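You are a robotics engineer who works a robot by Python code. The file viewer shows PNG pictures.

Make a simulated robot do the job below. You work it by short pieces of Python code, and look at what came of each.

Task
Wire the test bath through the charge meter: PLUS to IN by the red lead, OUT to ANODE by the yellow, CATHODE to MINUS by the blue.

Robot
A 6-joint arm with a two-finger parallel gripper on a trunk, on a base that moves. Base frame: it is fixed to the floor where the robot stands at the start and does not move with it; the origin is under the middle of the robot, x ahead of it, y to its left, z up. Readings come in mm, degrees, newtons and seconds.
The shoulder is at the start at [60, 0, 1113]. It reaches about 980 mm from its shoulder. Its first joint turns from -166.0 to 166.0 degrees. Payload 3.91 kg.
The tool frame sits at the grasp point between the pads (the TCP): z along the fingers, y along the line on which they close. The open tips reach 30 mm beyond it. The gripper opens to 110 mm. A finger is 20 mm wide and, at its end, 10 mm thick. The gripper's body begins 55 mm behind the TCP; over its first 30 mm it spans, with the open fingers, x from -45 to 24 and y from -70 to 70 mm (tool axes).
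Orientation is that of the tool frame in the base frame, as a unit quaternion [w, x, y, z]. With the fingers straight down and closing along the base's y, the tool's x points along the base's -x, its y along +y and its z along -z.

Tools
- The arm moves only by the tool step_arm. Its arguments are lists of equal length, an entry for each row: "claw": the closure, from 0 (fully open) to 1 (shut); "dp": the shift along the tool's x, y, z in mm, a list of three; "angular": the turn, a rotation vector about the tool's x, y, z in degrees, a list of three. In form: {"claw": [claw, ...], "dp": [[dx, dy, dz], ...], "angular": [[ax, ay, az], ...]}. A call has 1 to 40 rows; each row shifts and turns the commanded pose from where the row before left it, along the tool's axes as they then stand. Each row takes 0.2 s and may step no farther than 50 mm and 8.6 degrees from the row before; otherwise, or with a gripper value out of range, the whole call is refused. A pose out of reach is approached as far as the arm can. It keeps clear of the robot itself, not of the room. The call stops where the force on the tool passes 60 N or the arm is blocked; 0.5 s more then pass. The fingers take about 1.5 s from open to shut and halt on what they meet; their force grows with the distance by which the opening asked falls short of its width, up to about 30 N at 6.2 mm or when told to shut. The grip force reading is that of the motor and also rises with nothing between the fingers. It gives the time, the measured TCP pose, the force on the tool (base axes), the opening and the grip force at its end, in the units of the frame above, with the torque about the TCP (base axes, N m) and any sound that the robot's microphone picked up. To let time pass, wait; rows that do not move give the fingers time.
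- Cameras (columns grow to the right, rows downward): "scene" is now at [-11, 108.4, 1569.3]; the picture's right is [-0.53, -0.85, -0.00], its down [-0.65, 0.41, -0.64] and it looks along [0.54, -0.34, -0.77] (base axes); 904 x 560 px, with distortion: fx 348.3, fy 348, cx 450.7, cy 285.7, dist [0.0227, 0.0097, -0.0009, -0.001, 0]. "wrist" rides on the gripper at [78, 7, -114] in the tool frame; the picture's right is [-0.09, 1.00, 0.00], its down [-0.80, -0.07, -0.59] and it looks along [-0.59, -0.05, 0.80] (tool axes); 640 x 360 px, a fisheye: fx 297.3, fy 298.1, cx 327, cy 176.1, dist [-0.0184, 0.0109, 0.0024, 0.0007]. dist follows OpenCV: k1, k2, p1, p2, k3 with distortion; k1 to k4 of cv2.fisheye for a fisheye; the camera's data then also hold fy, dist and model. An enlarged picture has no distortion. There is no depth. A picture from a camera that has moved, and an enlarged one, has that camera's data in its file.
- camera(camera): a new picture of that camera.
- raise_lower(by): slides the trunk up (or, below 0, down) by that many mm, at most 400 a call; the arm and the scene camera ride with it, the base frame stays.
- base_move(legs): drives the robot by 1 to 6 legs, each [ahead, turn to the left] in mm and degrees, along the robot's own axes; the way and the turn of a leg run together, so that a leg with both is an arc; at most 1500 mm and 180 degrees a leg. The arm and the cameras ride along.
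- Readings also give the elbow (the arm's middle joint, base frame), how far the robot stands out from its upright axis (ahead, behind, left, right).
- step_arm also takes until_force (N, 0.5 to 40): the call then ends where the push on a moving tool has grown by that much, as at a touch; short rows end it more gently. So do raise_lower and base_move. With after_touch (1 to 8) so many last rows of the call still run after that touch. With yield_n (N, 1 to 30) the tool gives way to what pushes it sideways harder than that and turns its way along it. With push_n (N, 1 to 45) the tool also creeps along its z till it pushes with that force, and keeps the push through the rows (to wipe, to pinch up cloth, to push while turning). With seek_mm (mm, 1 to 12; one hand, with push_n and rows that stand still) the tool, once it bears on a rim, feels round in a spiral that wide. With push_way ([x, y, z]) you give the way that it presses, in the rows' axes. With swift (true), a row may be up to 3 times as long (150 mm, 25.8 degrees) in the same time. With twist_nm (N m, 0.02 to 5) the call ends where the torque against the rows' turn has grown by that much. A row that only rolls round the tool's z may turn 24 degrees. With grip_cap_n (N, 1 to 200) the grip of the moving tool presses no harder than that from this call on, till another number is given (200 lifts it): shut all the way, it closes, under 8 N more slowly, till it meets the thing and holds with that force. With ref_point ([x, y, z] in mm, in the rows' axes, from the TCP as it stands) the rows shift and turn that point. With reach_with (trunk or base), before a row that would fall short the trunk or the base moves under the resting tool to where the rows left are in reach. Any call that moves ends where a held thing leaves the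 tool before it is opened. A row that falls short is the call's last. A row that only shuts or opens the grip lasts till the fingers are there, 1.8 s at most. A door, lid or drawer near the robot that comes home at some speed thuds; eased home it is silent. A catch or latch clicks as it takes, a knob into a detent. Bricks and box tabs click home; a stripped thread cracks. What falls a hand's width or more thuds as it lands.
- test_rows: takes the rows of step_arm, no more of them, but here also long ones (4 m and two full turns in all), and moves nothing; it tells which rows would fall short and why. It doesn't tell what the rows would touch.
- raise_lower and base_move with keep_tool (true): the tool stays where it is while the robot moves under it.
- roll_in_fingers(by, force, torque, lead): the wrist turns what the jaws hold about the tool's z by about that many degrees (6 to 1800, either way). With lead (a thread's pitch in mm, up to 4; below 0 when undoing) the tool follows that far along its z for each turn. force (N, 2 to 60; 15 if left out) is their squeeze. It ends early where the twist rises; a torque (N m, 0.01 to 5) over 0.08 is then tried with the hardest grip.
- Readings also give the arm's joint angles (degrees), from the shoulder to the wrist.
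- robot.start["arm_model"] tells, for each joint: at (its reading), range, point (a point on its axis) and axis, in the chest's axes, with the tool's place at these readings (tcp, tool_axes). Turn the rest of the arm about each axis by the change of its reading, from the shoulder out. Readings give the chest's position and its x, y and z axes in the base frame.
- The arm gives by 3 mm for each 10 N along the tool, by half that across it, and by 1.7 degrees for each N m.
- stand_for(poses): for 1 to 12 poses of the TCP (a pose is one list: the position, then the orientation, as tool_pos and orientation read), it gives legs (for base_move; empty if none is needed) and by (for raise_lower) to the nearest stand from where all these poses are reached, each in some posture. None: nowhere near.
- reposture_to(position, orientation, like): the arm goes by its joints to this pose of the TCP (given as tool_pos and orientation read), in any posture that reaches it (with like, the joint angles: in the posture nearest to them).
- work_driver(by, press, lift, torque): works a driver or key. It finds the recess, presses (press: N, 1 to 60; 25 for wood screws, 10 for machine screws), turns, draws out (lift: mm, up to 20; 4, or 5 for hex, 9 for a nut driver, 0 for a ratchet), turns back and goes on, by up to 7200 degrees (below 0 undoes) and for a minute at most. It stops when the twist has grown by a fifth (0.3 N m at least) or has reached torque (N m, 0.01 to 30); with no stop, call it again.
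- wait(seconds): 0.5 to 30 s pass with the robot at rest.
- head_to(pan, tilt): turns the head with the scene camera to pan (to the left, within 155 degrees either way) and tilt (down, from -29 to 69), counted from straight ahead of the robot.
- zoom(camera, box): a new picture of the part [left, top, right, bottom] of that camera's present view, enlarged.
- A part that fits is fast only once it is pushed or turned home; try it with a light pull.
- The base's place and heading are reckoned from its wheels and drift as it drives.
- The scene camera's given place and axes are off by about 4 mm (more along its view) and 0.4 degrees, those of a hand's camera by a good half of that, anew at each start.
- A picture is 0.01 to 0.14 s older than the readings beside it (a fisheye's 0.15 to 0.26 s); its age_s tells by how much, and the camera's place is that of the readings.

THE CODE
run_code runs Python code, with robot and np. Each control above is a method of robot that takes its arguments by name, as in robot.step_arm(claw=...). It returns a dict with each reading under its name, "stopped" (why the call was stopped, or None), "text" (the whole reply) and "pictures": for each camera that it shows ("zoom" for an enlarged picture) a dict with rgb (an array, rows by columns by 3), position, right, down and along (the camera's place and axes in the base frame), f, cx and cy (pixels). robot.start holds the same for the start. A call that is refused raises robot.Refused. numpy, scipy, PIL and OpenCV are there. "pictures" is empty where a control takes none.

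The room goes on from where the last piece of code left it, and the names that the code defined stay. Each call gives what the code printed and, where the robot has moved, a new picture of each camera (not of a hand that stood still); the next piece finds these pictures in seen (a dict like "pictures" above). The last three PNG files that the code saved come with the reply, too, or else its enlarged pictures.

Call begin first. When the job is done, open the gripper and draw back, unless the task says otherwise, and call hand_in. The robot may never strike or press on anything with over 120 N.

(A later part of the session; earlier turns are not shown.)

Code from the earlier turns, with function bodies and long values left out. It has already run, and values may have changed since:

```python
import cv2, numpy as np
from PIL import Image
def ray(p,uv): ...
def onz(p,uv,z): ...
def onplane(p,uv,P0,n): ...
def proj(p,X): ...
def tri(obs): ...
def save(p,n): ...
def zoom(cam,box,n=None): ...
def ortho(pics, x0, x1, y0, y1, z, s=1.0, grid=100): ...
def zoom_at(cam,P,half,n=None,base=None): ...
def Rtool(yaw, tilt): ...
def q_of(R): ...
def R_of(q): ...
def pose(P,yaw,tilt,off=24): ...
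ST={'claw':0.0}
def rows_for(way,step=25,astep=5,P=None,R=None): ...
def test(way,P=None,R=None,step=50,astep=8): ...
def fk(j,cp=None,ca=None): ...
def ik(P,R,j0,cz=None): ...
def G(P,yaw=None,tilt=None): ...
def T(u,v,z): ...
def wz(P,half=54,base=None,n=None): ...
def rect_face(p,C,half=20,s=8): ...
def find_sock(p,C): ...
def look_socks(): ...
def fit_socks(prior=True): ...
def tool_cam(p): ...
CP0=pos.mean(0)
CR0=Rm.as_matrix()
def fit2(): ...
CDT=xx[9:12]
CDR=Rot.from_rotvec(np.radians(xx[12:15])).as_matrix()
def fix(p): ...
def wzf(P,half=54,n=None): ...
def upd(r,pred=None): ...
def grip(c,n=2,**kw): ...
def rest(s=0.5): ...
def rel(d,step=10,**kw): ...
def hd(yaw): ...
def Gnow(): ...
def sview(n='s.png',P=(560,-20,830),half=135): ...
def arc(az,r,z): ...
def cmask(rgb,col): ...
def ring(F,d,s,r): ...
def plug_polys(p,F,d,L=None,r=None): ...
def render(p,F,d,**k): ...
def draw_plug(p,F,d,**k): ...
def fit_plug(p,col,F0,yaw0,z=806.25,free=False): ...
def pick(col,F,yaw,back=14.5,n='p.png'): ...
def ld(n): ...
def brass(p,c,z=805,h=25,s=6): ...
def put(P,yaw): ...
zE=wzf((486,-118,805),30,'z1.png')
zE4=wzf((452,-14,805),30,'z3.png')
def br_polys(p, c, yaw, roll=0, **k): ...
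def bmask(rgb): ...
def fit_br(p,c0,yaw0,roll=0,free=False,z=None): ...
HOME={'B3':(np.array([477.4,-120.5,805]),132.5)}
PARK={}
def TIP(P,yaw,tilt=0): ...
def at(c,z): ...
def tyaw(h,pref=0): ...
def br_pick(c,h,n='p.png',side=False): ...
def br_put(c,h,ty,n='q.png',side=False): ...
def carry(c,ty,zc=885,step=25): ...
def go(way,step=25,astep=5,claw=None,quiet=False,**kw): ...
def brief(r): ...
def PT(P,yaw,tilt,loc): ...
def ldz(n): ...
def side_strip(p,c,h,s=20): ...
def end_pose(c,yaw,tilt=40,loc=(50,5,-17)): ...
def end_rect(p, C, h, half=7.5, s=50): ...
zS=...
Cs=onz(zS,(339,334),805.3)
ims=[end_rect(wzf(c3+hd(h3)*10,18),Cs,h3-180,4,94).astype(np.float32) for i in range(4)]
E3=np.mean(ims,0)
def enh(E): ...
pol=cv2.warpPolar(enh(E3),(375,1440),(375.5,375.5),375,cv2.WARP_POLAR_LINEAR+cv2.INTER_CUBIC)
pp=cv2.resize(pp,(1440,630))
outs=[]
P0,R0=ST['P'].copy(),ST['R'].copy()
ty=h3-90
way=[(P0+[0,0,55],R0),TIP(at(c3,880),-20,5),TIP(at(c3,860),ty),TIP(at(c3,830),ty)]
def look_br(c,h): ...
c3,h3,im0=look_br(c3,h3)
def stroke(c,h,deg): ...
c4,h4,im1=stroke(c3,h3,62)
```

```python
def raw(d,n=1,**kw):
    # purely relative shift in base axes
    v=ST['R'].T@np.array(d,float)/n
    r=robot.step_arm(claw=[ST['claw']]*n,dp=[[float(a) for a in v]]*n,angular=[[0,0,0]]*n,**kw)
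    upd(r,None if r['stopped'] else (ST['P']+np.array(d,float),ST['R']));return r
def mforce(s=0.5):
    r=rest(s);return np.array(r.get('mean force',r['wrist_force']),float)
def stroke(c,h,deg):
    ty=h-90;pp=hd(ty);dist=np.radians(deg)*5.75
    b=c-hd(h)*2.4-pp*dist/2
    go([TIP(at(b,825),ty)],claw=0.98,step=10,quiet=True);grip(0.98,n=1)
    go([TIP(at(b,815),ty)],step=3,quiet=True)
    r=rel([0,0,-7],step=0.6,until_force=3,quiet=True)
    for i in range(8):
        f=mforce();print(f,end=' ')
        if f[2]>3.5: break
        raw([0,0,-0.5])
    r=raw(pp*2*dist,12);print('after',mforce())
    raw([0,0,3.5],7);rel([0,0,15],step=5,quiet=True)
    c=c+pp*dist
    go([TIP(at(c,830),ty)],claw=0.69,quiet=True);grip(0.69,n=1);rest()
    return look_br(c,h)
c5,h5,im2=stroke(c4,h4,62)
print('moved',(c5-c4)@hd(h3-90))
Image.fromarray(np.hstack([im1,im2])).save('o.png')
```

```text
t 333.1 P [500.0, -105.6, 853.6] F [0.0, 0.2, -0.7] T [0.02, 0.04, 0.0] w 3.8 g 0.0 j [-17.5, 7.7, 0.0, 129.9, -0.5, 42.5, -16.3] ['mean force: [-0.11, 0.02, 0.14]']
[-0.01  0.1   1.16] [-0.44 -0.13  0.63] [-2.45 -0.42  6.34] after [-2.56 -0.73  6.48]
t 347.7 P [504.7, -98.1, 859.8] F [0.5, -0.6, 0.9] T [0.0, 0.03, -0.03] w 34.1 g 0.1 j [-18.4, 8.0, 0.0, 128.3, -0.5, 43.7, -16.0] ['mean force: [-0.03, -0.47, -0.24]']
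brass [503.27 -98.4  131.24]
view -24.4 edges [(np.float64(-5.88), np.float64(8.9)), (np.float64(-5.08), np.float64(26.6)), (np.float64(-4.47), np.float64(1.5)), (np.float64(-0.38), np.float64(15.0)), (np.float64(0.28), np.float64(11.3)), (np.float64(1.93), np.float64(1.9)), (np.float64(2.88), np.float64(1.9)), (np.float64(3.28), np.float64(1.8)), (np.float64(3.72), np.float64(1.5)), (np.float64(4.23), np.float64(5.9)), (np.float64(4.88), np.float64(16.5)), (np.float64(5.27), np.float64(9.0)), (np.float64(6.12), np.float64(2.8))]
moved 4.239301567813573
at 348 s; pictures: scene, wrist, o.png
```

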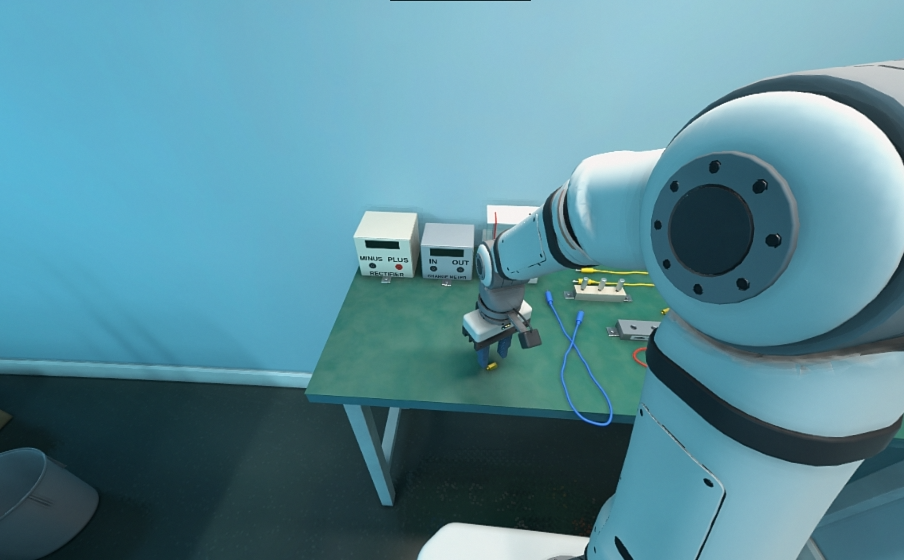

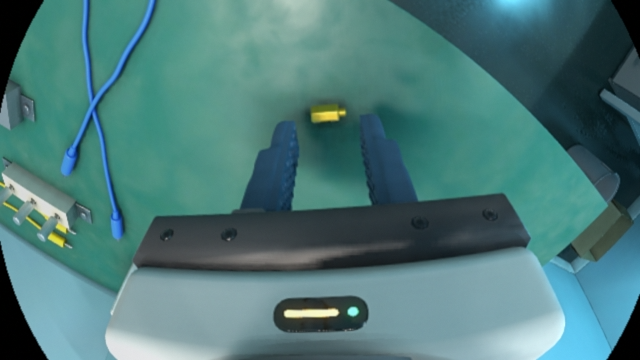

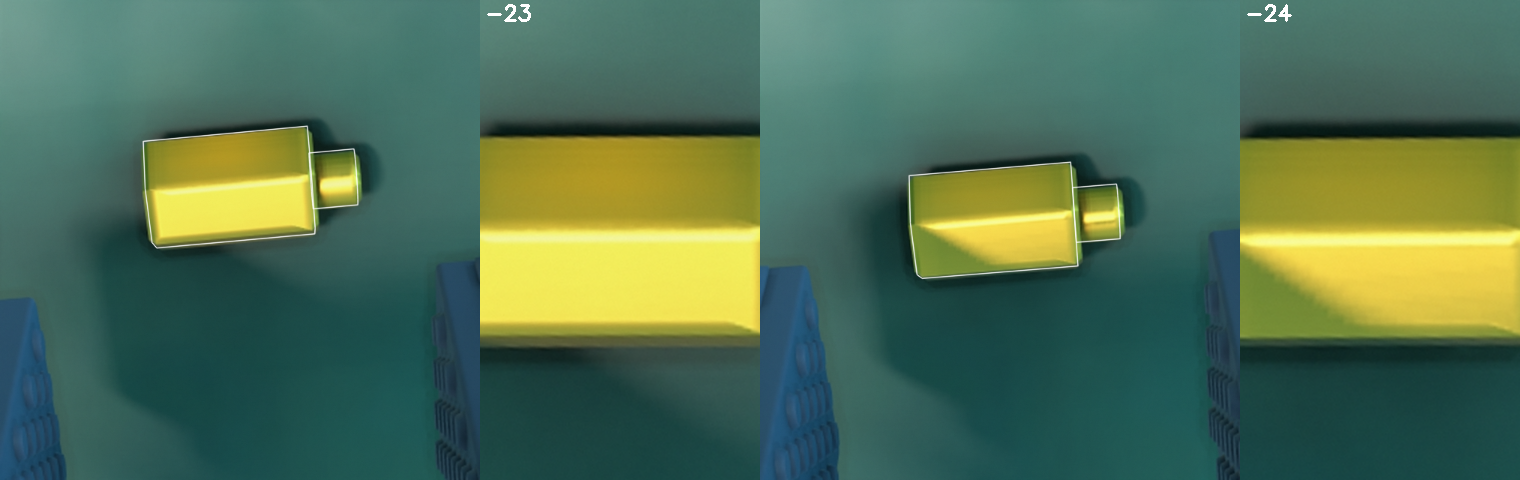

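```python
c6,h6,im3=stroke(c5,h5,60)
print('moved',(c6-c5)@hd(h3-90),(c6-c3)@hd(h3-90))
Image.fromarray(np.hstack([im2,im3])).save('o.png')
def stud_view(c,h,n='e.png'):
    zS=wzf(c+hd(h)*10,18,'z1.png');return zS
P,R=end_pose(c6,h6-180,42,(52,5,-3))
way=[TIP(at(c6,880),40,0),TIP(at(c6,880),-40,10),(P+[0,0,50],R),(P+[0,0,15],R)]
t=test(way+[(P,R)]);print(t)
if 'every row' in t:
    go(way,step=20,astep=6,quiet=True);go([(P,R)],step=5);rest()
    zS=stud_view(c6,h6)
```

```text
t 350.1 P [501.8, -102.0, 854.4] F [-0.2, -0.8, -0.2] T [0.02, -0.02, 0.0] w 4.0 g 0.1 j [-17.6, 8.0, 0.0, 129.3, 0.2, 42.6, -17.3] ['mean force: [0.22, 0.0, -0.16]']
[-0.55 -0.33  0.32] [-0.52  0.19  0.59] [-0.19 -0.18  3.15] [-0.16 -0.43  3.51] after [-0.1  -1.81  4.29]
t 363.8 P [506.4, -94.0, 859.3] F [0.1, -0.2, -0.1] T [0.02, 0.03, 0.01] w 33.9 g 0.1 j [-18.5, 8.3, 0.0, 127.8, 0.2, 43.7, -16.4] ['mean force: [0.3, -0.3, -0.41]']
brass [509.08 -93.98 131.44]
view -25.3 edges [(np.float64(-5.88), np.float64(9.2)), (np.float64(-5.08), np.float64(25.0)), (np.float64(-4.47), np.float64(1.5)), (np.float64(-0.32), np.float64(11.7)), (np.float64(0.32), np.float64(12.0)), (np.float64(1.28), np.float64(2.0)), (np.float64(2.22), np.float64(1.6)), (np.float64(2.68), np.float64(1.2)), (np.float64(3.12), np.float64(0.9)), (np.float64(4.93), np.float64(16.1)), (np.float64(5.23), np.float64(9.9)), (np.float64(6.07), np.float64(2.8))]
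moved 7.283770097851133 12.11541381036119
every row is in reach
t 370.9 P [531.8, -127.9, 837.3] F [0.4, -0.7, -0.7] T [0.0, 0.0, 0.0] w 33.9 g 0.1 j [-33.0, 15.2, 0.0, 134.4, -61.7, 49.3, 137.9] []
at 371 s; pictures: scene, wrist, o.png, z1.png
```

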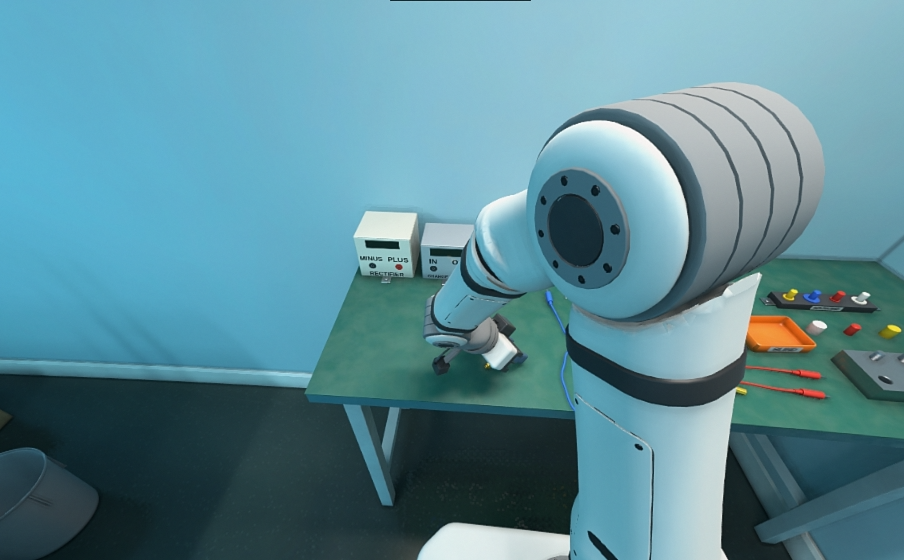

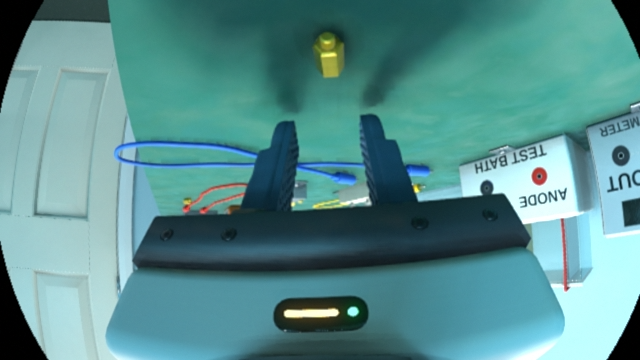

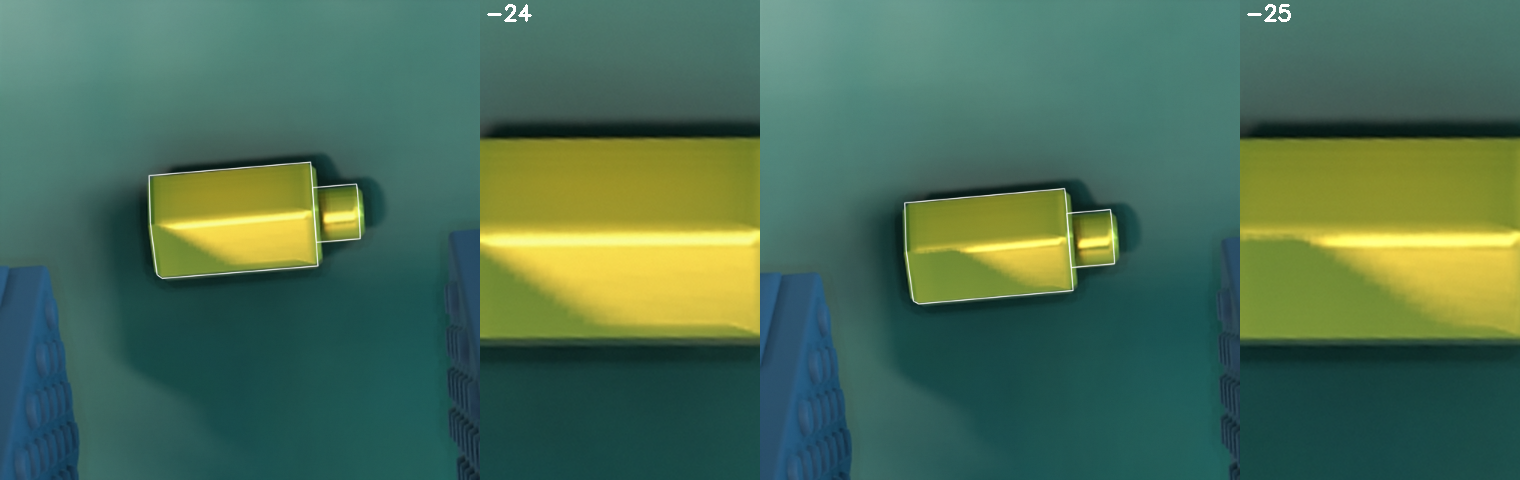

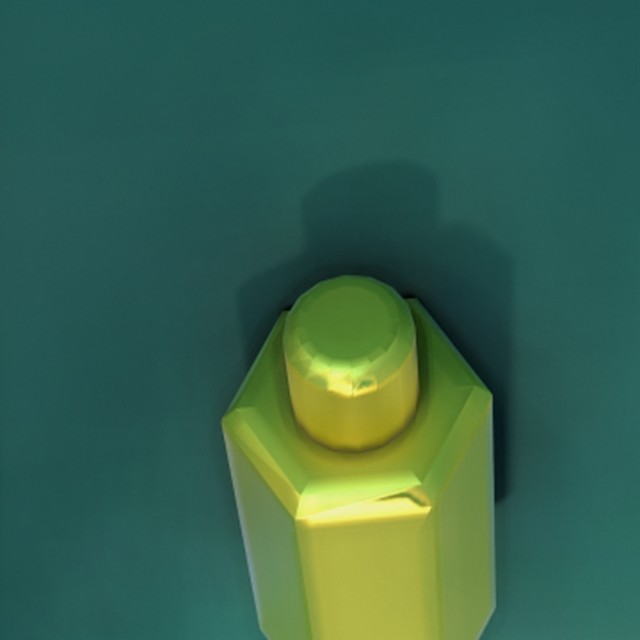

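```python
P0,R0=ST['P'].copy(),ST['R'].copy()
way=[(P0+[0,0,55],R0),TIP(at(c6,880),-20,5),TIP(at(c6,860),41)]
go(way,step=20,astep=6,claw=0.69,quiet=True)
c,h,ty=br_pick(c6,h6,'p1.png')
assert 19<ST['r']['width']<23
spot=(705,-548);carry(spot,ty,zc=890);PARK['B3']=br_put(spot,h,ty,'q1.png')
rel([0,0,70],step=20,quiet=True)
```

```text
brass [507.94 -94.27 131.43]
t 383.1 P [507.9, -95.2, 831.5] F [-0.2, 0.2, 0.4] T [-0.01, -0.01, -0.02] w 20.9 g 11.2 j [-18.2, 11.5, 0.0, 129.3, 0.5, 39.3, -16.9] ['mean force: [-0.06, -0.12, 0.25]']
tip z 799.2 w 20.9
tip z 801.4
t 398.2 P [705.2, -548.1, 831.3] F [-0.5, -0.1, -0.5] T [-0.01, 0.02, 0.0] w 31.0 g 0.1 j [35.0, 39.1, 0.0, 83.0, -0.1, 57.5, -69.7] ['mean force: [-0.02, 0.06, -0.01]']
brass [ 706.13 -549.14  131.42]
at 401 s; pictures: scene, wrist, p1.png, q1.png
```

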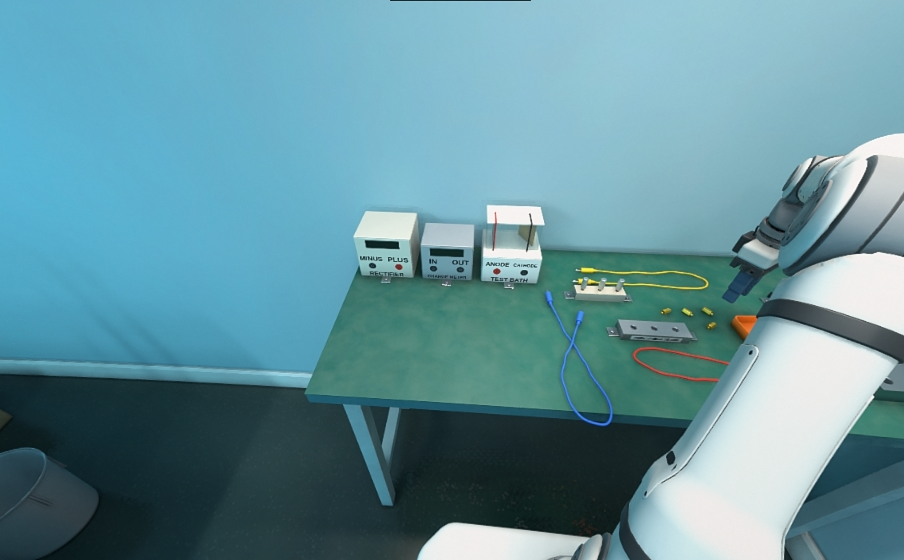

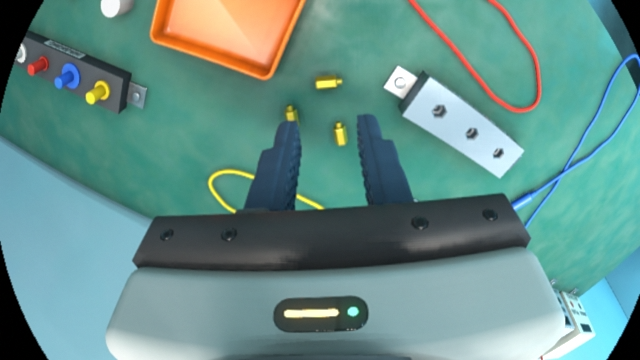

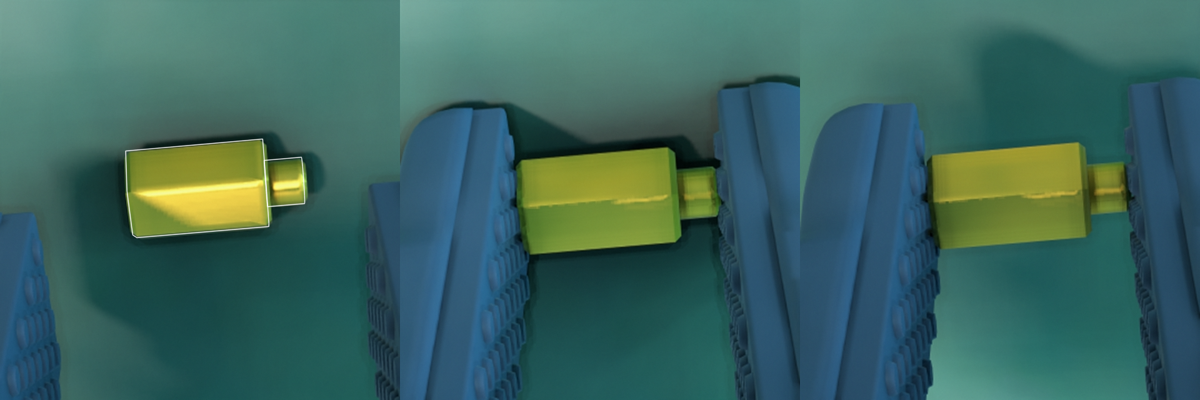

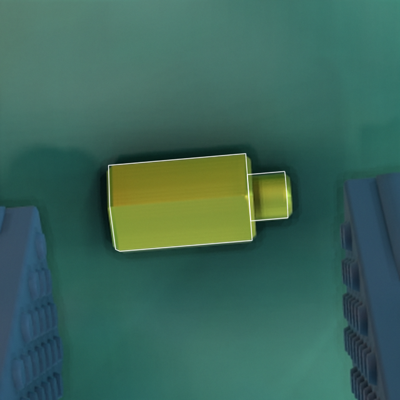

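```python
carry((548,-548),0,zc=900)
go([TIP((548,-548,835),0)],claw=0.69,quiet=True);rest()
z=wzf((548,-548,805),45);c,h,im=fit_br(z,(548,-548),90);Image.fromarray(im).save('z1.png')
Image.fromarray(ortho([z],515,585,-590,-510,802,7,10)).save('o.png')
```

```text
brass [ 546.78 -542.93   76.88]
at 405 s; pictures: scene, wrist, z1.png, o.png
```

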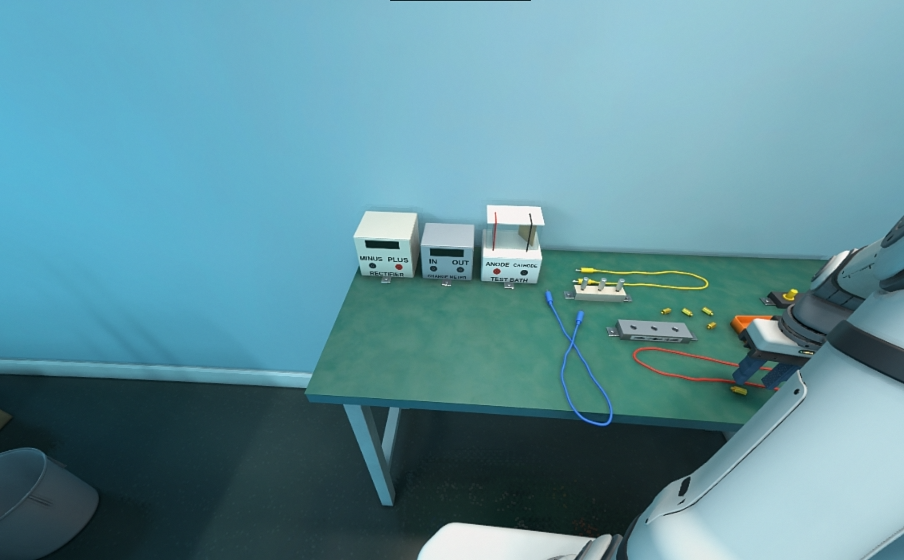

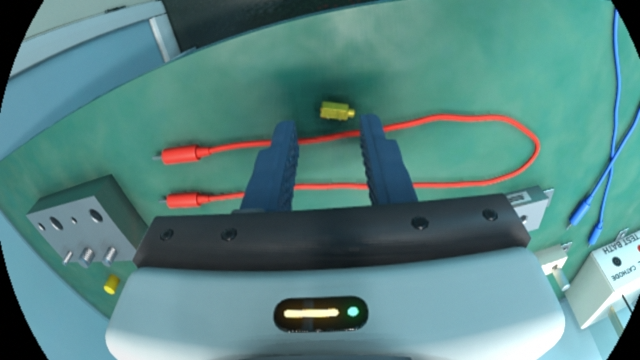

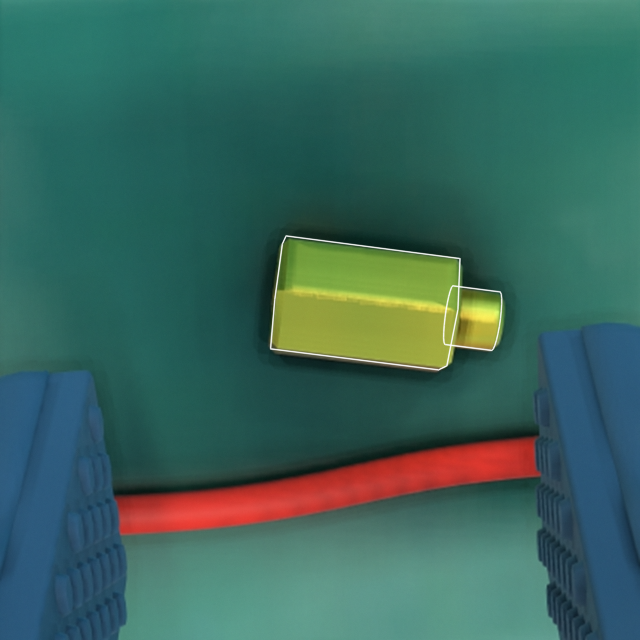

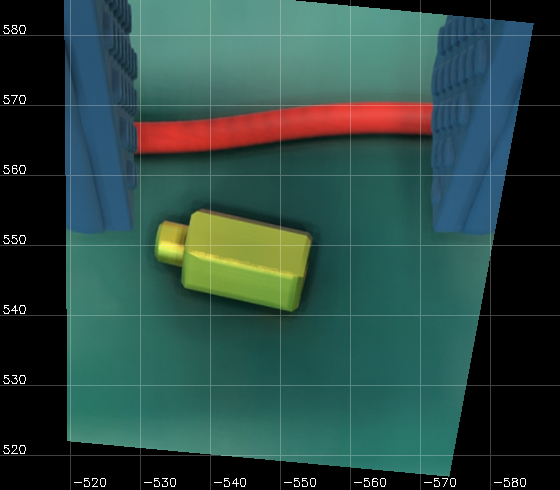

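```python
def br_pick(c,h,n='p.png',shift=0,op=0.69):
    go([TIP(at(c,825),tyaw(h))],step=20,claw=op,quiet=True);rest()
    z=wzf(at(c,805),35);c,h,im=fit_br(z,c,h,z=805.5);ty=tyaw(h);b=c+hd(ty)*shift
    go([TIP(at(b,815),ty),TIP(at(b,805),ty)],step=5,quiet=True)
    rel([0,0,-8],step=1.2,until_force=3,quiet=True);zt=ST['P'][2]-30
    if zt>802: print('high stop',zt);rel([0,0,-6],step=1.0,until_force=3,quiet=True);zt=ST['P'][2]-30
    assert zt<802
    rel([0,0,1.0],quiet=True)
    grip(1.0,n=1,grip_cap_n=12);rest()
    z2=wzf(at(c,805),35)
    rel([0,0,6],step=2,quiet=True);rel([0,0,30],step=8,quiet=True);rest()
    z3=wzf(ST['P']+26*ST['R'][:,2],35)
    Image.fromarray(np.hstack([im,z2['rgb'],z3['rgb']])).resize((1200,400)).save(n)
    print('tip z',zt,'w',ST['r']['width'])
    return c,h,ty
def br_put(c,h,ty,n='q.png',op=0.72):
    go([TIP(at(c,825),ty),TIP(at(c,806),ty)],step=8,quiet=True)
    for i in range(3):
        rel([0,0,-7],step=1.0,until_force=3,quiet=True);print('tip z',ST['P'][2]-30)
        if ST['P'][2]-30<802.3: break
    else: raise RuntimeError('something under the fingers')
    grip(op,n=2)
    rel([0,0,22],step=5,quiet=True);rest()
    z=wzf(at(c,805),35);c,h,im=fit_br(z,c,h,z=805.5);Image.fromarray(im).resize((400,400)).save(n)
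    return c,h
c,h,ty=br_pick(c,h,'p1.png',shift=-3,op=0.74);HOME['B5']=(c,h)
assert 19<ST['r']['width']<23
spot=(710,-422);carry(spot,ty,zc=890);PARK['B5']=br_put(spot,h,ty,'q1.png')
rel([0,0,70],step=20,quiet=True)
```

```text
brass [ 546.85 -542.94   76.98]
t 411.8 P [544.8, -541.2, 831.0] F [-0.2, -0.4, 0.7] T [-0.03, 0.02, -0.01] w 21.5 g 12.2 j [43.6, 22.5, 0.0, 112.4, 0.0, 45.2, -24.3] ['mean force: [-0.38, 0.11, 0.5]']
t 414.3 P [543.7, -541.0, 855.6] F [0.0, -0.4, 0.1] T [-0.01, -0.02, 0.04] w 6.3 g 0.1 j [43.6, 20.1, 0.0, 111.3, 0.0, 48.4, -24.2] ['stopped in row 4: the held thing left the tool; the commanded pose is now the measured one']
Traceback (most recent call last):
  File "code53", line 26, in <module>
    c,h,ty=br_pick(c,h,'p1.png',shift=-3,op=0.74);HOME['B5']=(c,h)
           ~~~~~~~^^^^^^^^^^^^^^^^^^^^^^^^^^^^^^^
  File "code53", line 11, in br_pick
    rel([0,0,6],step=2,quiet=True);rel([0,0,30],step=8,quiet=True);rest()
                                   ~~~^^^^^^^^^^^^^^^^^^^^^^^^^^^^
  File "code15", line 19, in rel
    def rel(d,step=10,**kw): return go([(ST['P']+np.array(d,float),ST['R'])],step=step,**kw)
                                    ~~^^^^^^^^^^^^^^^^^^^^^^^^^^^^^^^^^^^^^^^^^^^^^^^^^^^^^^
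  File "code35", line 10, in go
    if r['stopped'] and not exp: raise RuntimeError(r['stopped'])
                                 ^^^^^^^^^^^^^^^^^^^^^^^^^^^^^^^^
RuntimeError: stopped in row 4: the held thing left the tool; the commanded pose is now the measured one
at 414 s; pictures: scene, wrist, 547_zoom.png, 554_zoom.png
```

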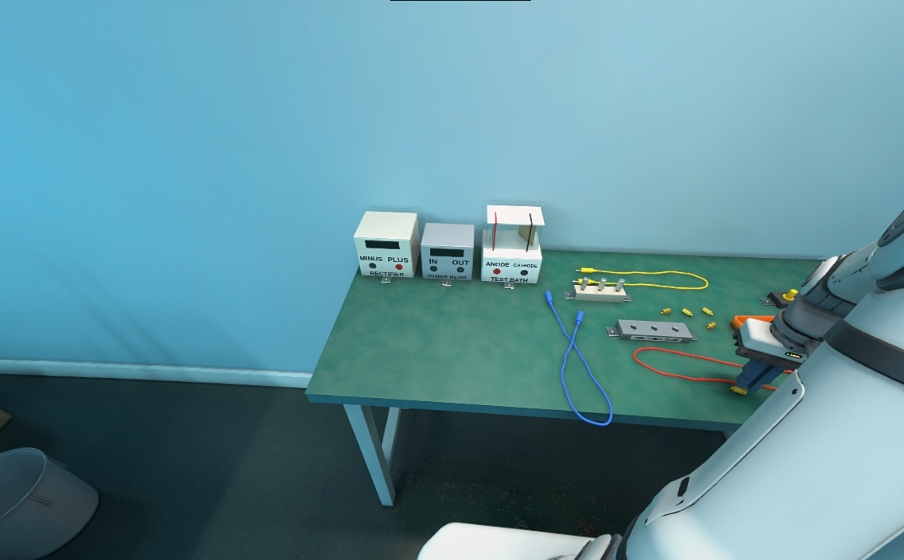

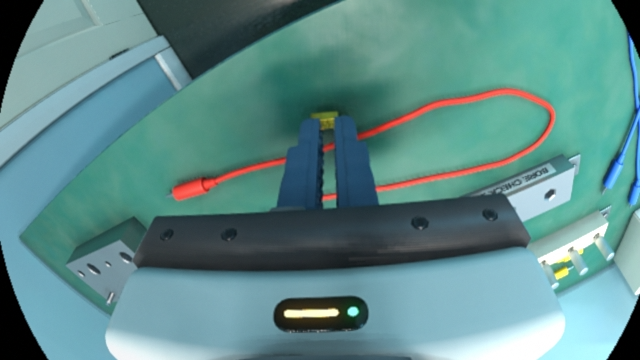

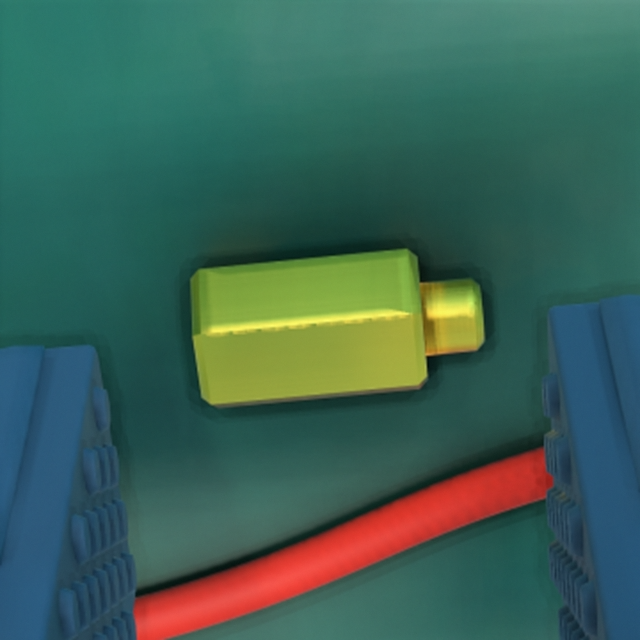

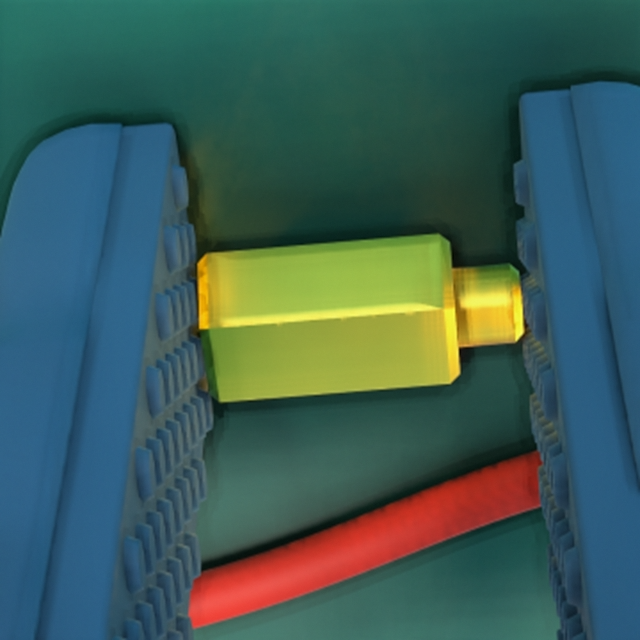

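```python
grip(0.69,n=2);rest()
z=wzf((547,-543,805),35);c,h,im=fit_br(z,(547,-543),77,z=805.5)
s1=side_strip(z,c,h);s0=side_strip(ldz(547),np.array([546.85,-542.94,805.5]),77)
Image.fromarray(np.hstack([cv2.resize(im,(480,480)),s1,s0])).save('o.png')
```

```text
t 415.5 P [544.2, -540.8, 855.3] F [0.1, 0.9, 0.0] T [-0.01, -0.04, 0.01] w 34.0 g 0.1 j [43.5, 20.2, 0.0, 111.3, -0.2, 48.3, -24.1] ['mean force: [0.23, -0.05, 0.12]']
brass [ 547.19 -543.46   77.27]
view -26.4 edges [(np.float64(-5.88), np.float64(2.7)), (np.float64(-5.08), np.float64(21.0)), (np.float64(-4.47), np.float64(5.8)), (np.float64(-0.72), np.float64(13.2)), (np.float64(-0.22), np.float64(18.5)), (np.float64(5.07), np.float64(20.0)), (np.float64(6.02), np.float64(3.7)), (np.float64(8.38), np.float64(0.8))]
view -25.3 edges [(np.float64(-5.82), np.float64(2.8)), (np.float64(-5.08), np.float64(20.5)), (np.float64(-4.47), np.float64(5.8)), (np.float64(-1.97), np.float64(0.9)), (np.float64(-0.78), np.float64(13.5)), (np.float64(-0.28), np.float64(16.7)), (np.float64(4.98), np.float64(16.2)), (np.float64(6.07), np.float64(3.3))]
at 416 s; pictures: scene, wrist, o.png
```

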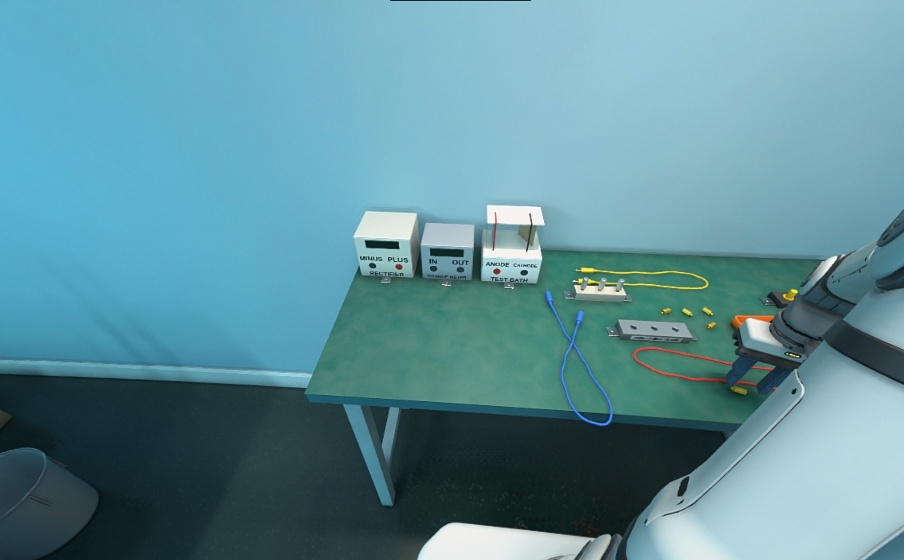

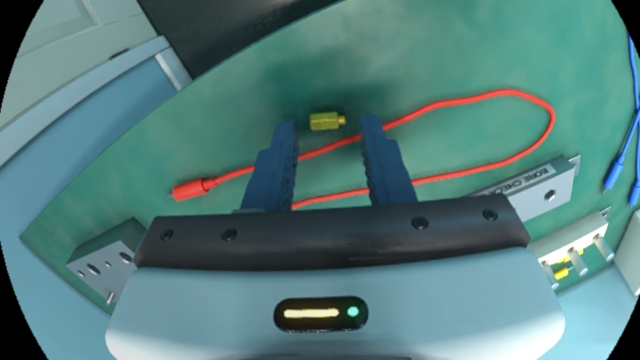

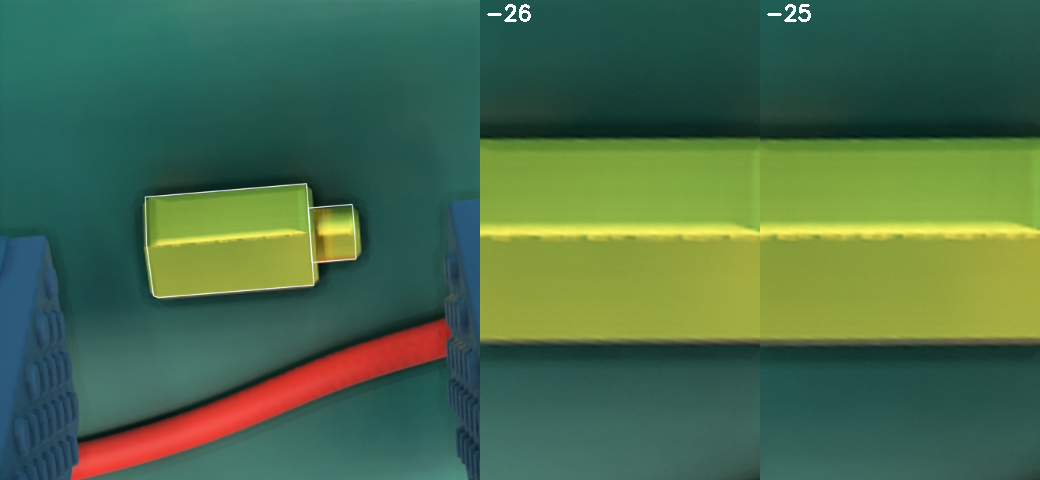

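```python
rel([0,0,50],step=15,quiet=True)
way=[G((590,-620,890),-50,12),G((612,-680,860),-90)]
print(test(way));go(way,step=20,claw=0.72);rest()
z=wzf((612,-682,806),70)
F,yaw,im=fit_plug(z,'red',(613,-698),-90,z=806.0);Image.fromarray(im).save('z1.png')
```

```text
every row is in reach
t 421.1 P [612.1, -670.7, 886.2] F [0.1, 0.0, -0.1] T [-0.01, 0.01, 0.02] w 31.0 g 0.1 j [43.6, 29.4, 0.0, 93.4, -24.9, 46.2, 68.7] []
plug [ 608.69 -693.61  -90.  ]
at 422 s; pictures: scene, wrist, z1.png
```

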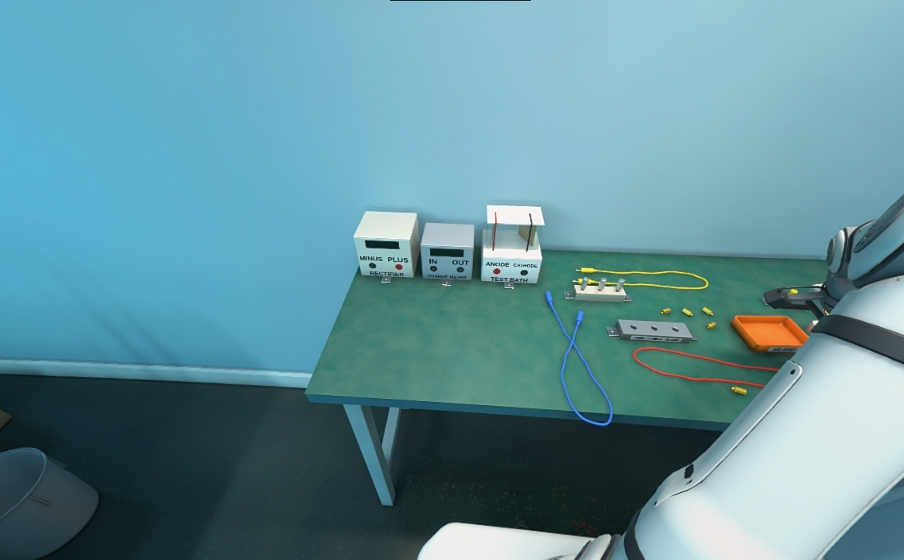

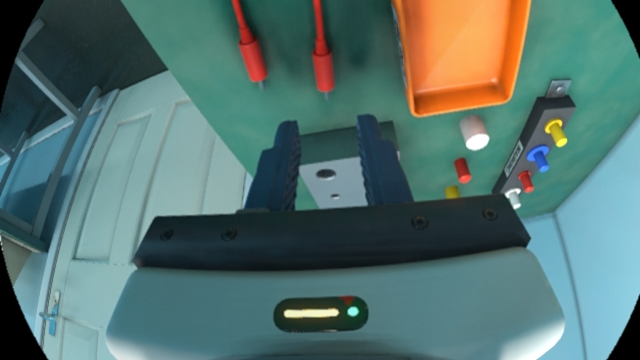

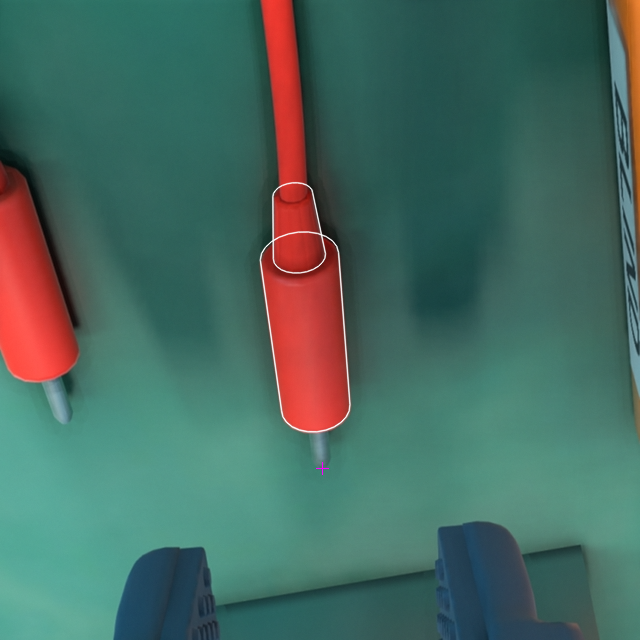

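```python
def tcam(p):
    # a hand-camera picture with its true pose in the tool frame (free of reading noise)
    q=dict(p);B=CDR@CR0;q['position']=CP0+CDT;q['right'],q['down'],q['along']=B[:,0],B[:,1],B[:,2];return q
HB=[278,85,378,185]
def hand_view():
    return tcam(zoom('wrist',HB))
def lev(q,tilt=22):
    # tool-frame camera -> level frame (x along plug, z up, origin TCP)
    R=Rtool(0,tilt);o=dict(q)
    for k in ('position','right','down','along'): o[k]=R@q[k]
    return o
def pick(col,F,yaw,back=14.5,n='p.png'):
    g=F-hd(yaw)*back
    go([G(g+[0,0,22],yaw)],step=12,quiet=True);rest()
    z=wzf(g,60);F,yaw,im=fit_plug(z,col,F,yaw,z=806.0)
    g=F-hd(yaw)*back
    go([G(g+[0,0,4],yaw)],step=6,quiet=True)
    for i in range(3):
        r=rel([0,0,-8],step=1.0,until_force=3,quiet=True);print('touch',Gnow())
        if Gnow()[2]<806.6: break
    else: raise RuntimeError('something under the fingers')
    raw([0,0,0.8]);print(mforce())
    grip(1.0,n=1,grip_cap_n=200);print(mforce())
    q=hand_view();ST['hv0']=q
    Image.fromarray(np.hstack([im,q['rgb']])).save(n)
    return F,yaw
F,yaw=pick('red',F,yaw)
```

```text
plug [ 609.66 -691.77  -89.9 ]
touch [ 610.13 -677.2   805.83]
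[-0.1  -0.06 -0.09]
t 428.3 P [609.7, -666.5, 832.2] F [0.0, -0.2, 0.3] T [0.01, -0.01, 0.03] w 11.0 g 30.3 j [43.4, 33.0, 0.0, 96.8, -28.3, 40.0, 73.4] ['mean force: [-0.34, -0.22, -0.27]']
[0.24 0.31 0.3 ]
at 429 s; pictures: scene, wrist, p.png
```

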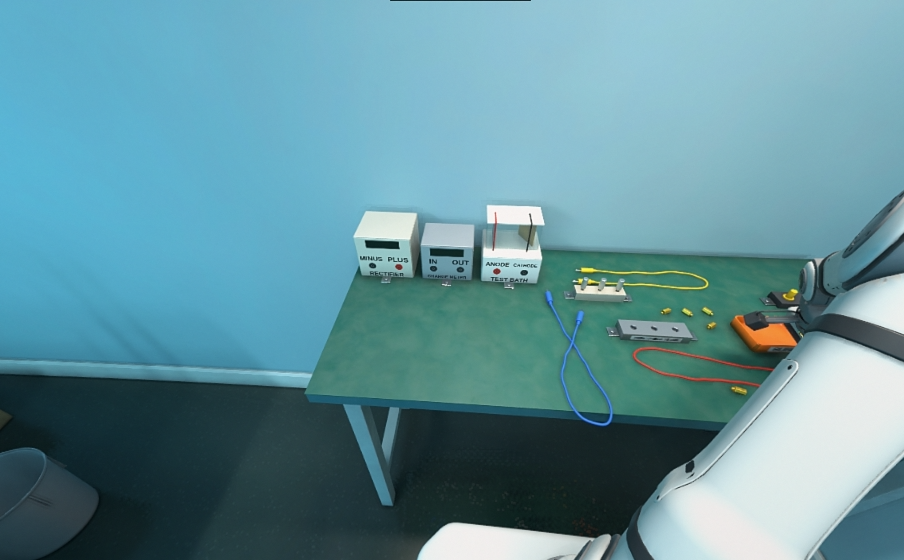

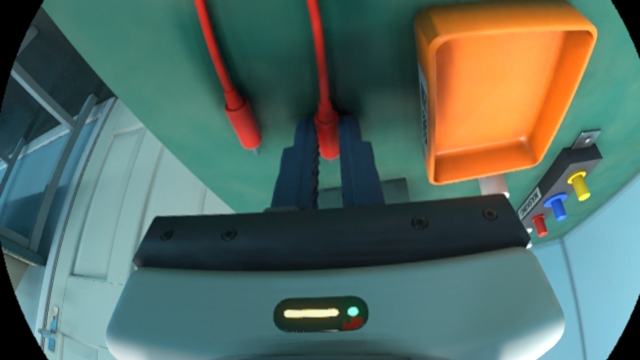

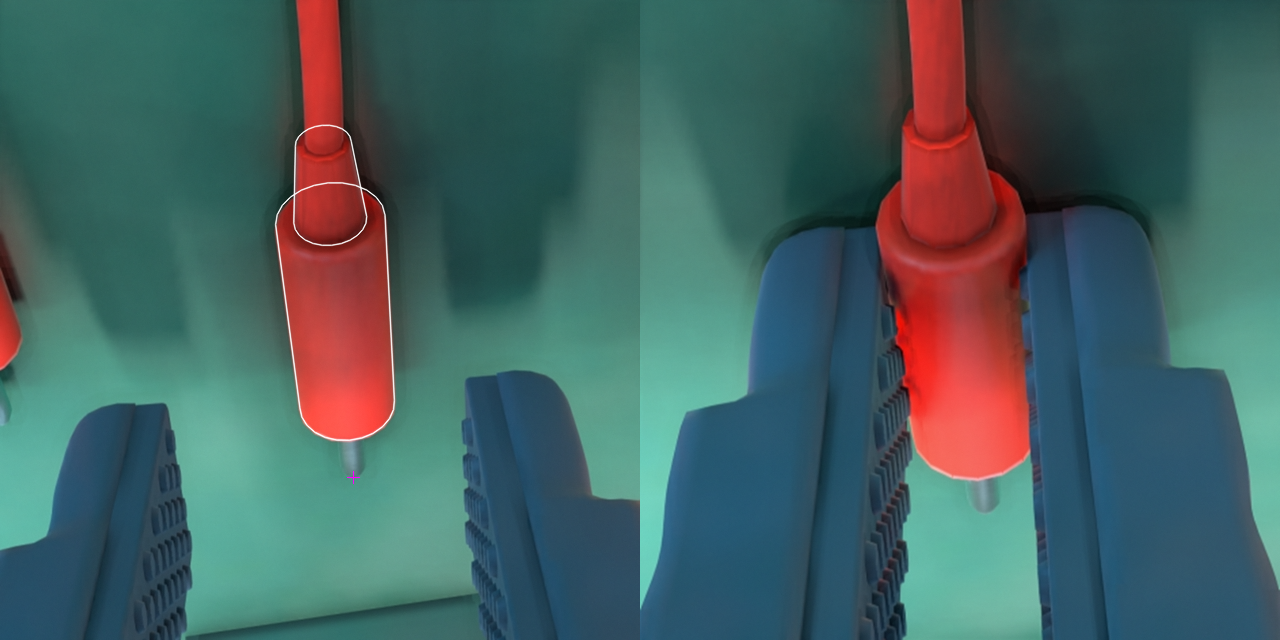

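```python
g=Gnow()
way=[G(g+[0,1,20],-90),G((610,-662,876),-90,26),G((605,-628,960),-90,38),G((600,-590,1050),-90,48),G((592,-565,1150),-90,56)]
t=test(way);print(t)
if 'every row' in t:
    go(way,step=10,astep=3)
    upd(robot.head_to(pan=-25,tilt=38));sview('s1.png',(600,-520,930),170);
```

```text
every row is in reach
t 437.1 P [590.7, -541.1, 1167.9] F [0.1, 0.5, 0.2] T [0.0, 0.0, 0.03] w 11.0 g 30.1 j [22.0, 4.8, 0.0, 95.2, -57.1, 71.5, 90.2] []
at 441 s; pictures: scene, wrist, s1.png
```

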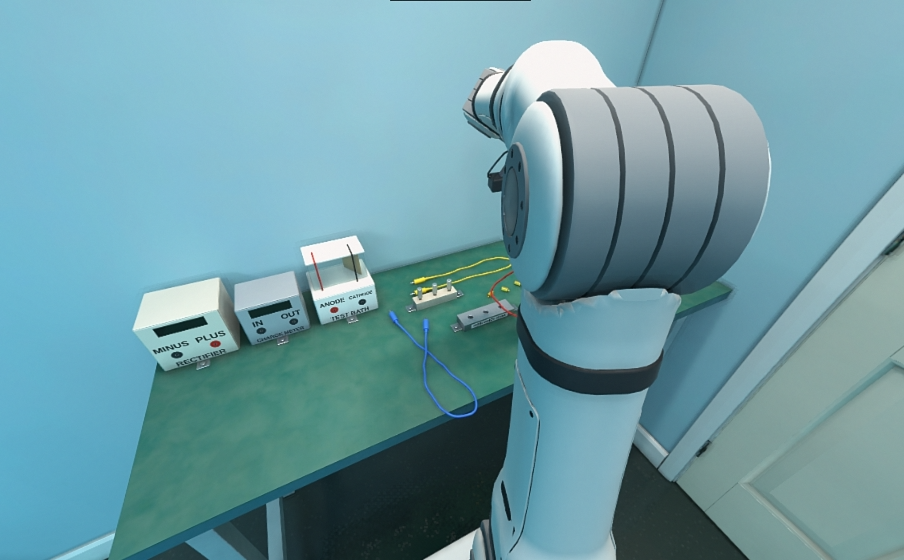

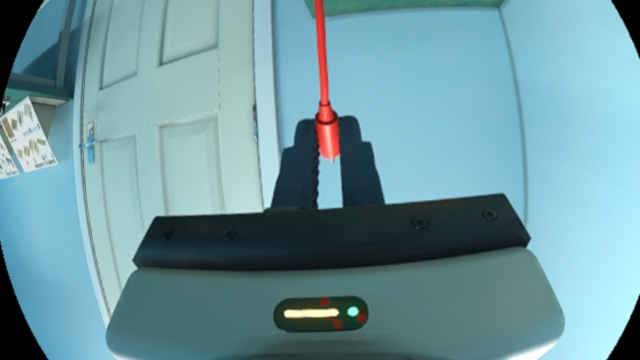

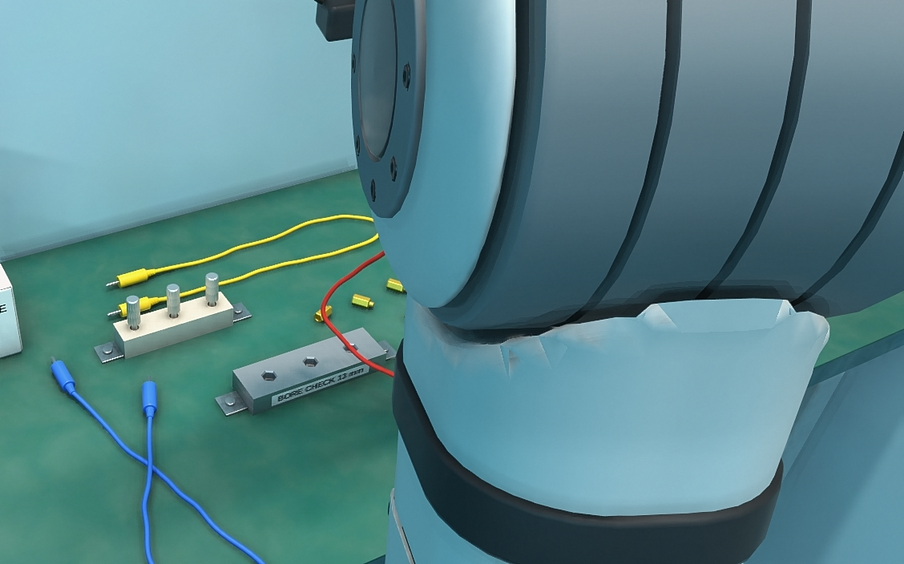

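```python
way=[G((582,-595,1230),-90,60),G((578,-610,1290),-90,62)]
t=test(way);print(t)
if 'every row' in t:
    go(way,step=10,astep=3)
    for i in range(3): r=upd(robot.raise_lower(by=85))
    brief(r);print(Gnow(),r['trunk travel left (down, up)'])
    upd(robot.head_to(pan=-20,tilt=38));rest(2.0);sview('s1.png',(580,-560,1000),170);
```

```text
every row is in reach
t 447.0 P [577.6, -586.5, 1301.7] F [-0.6, 0.4, -0.8] T [0.03, 0.04, 0.0] w 11.0 g 29.9 j [26.5, 6.3, 0.0, 75.6, -58.8, 76.7, 73.0] []
t 453.0 P [578.8, -586.2, 1557.7] F [-0.1, 0.8, -1.2] T [-0.01, -0.02, -0.01] w 11.0 g 30.3 j [26.5, 6.4, 0.0, 75.2, -58.8, 76.9, 72.7] []
[ 578.68 -611.31 1544.44] [-595.0, 15.0]
at 458 s; pictures: scene, wrist, s1.png
```

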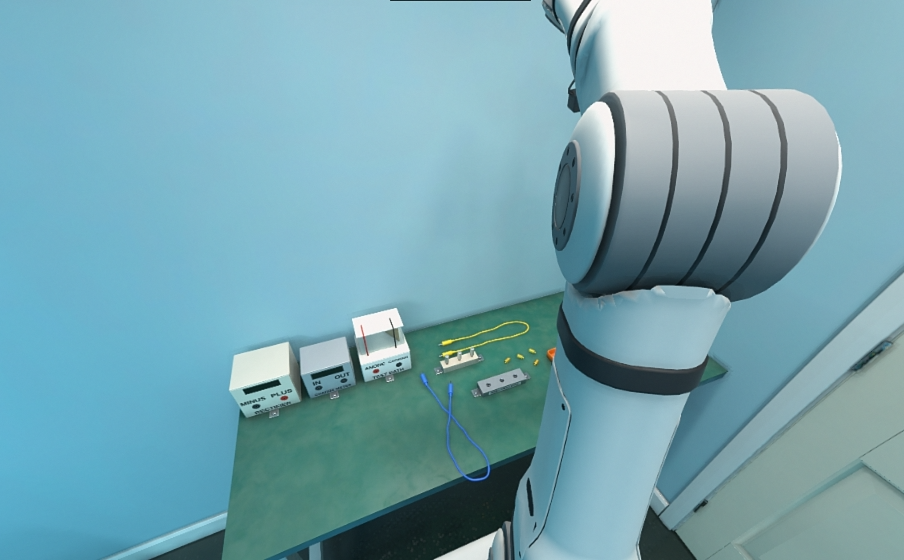

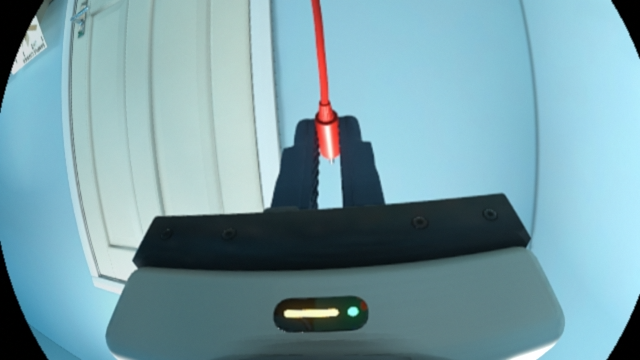

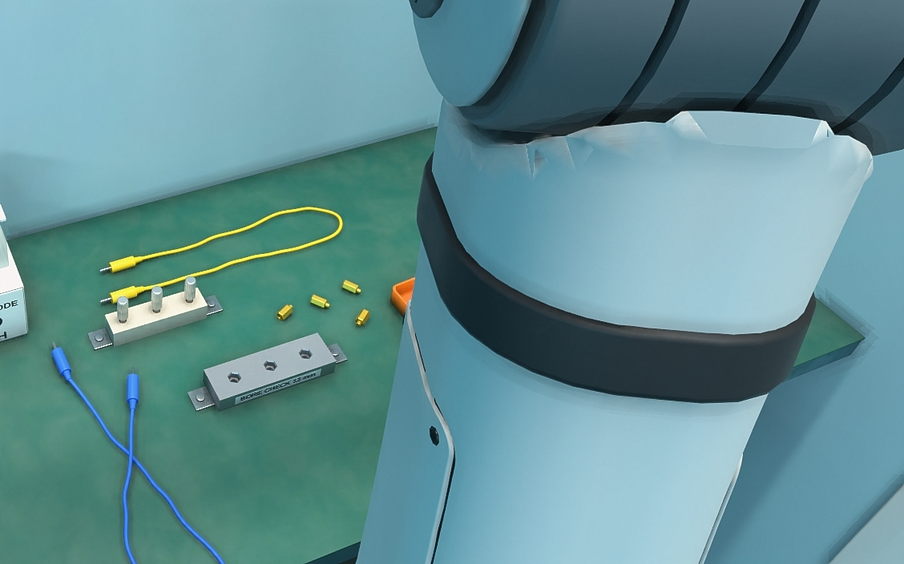

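```python
way=[G((585,-500,1560),-70,58),G((595,-380,1560),-45,55)]
t=test(way);print(t)
if 'every row' in t:
    go(way,step=8,astep=2)
    upd(robot.head_to(pan=-5,tilt=32));rest(2.0)
```

```text
every row is in reach
t 463.9 P [576.8, -364.7, 1576.8] F [0.2, -0.1, -0.4] T [0.01, 0.0, 0.02] w 11.0 g 29.7 j [4.8, -13.0, 0.0, 88.7, -40.5, 66.4, 50.9] []
at 468 s; pictures: scene, wrist
```

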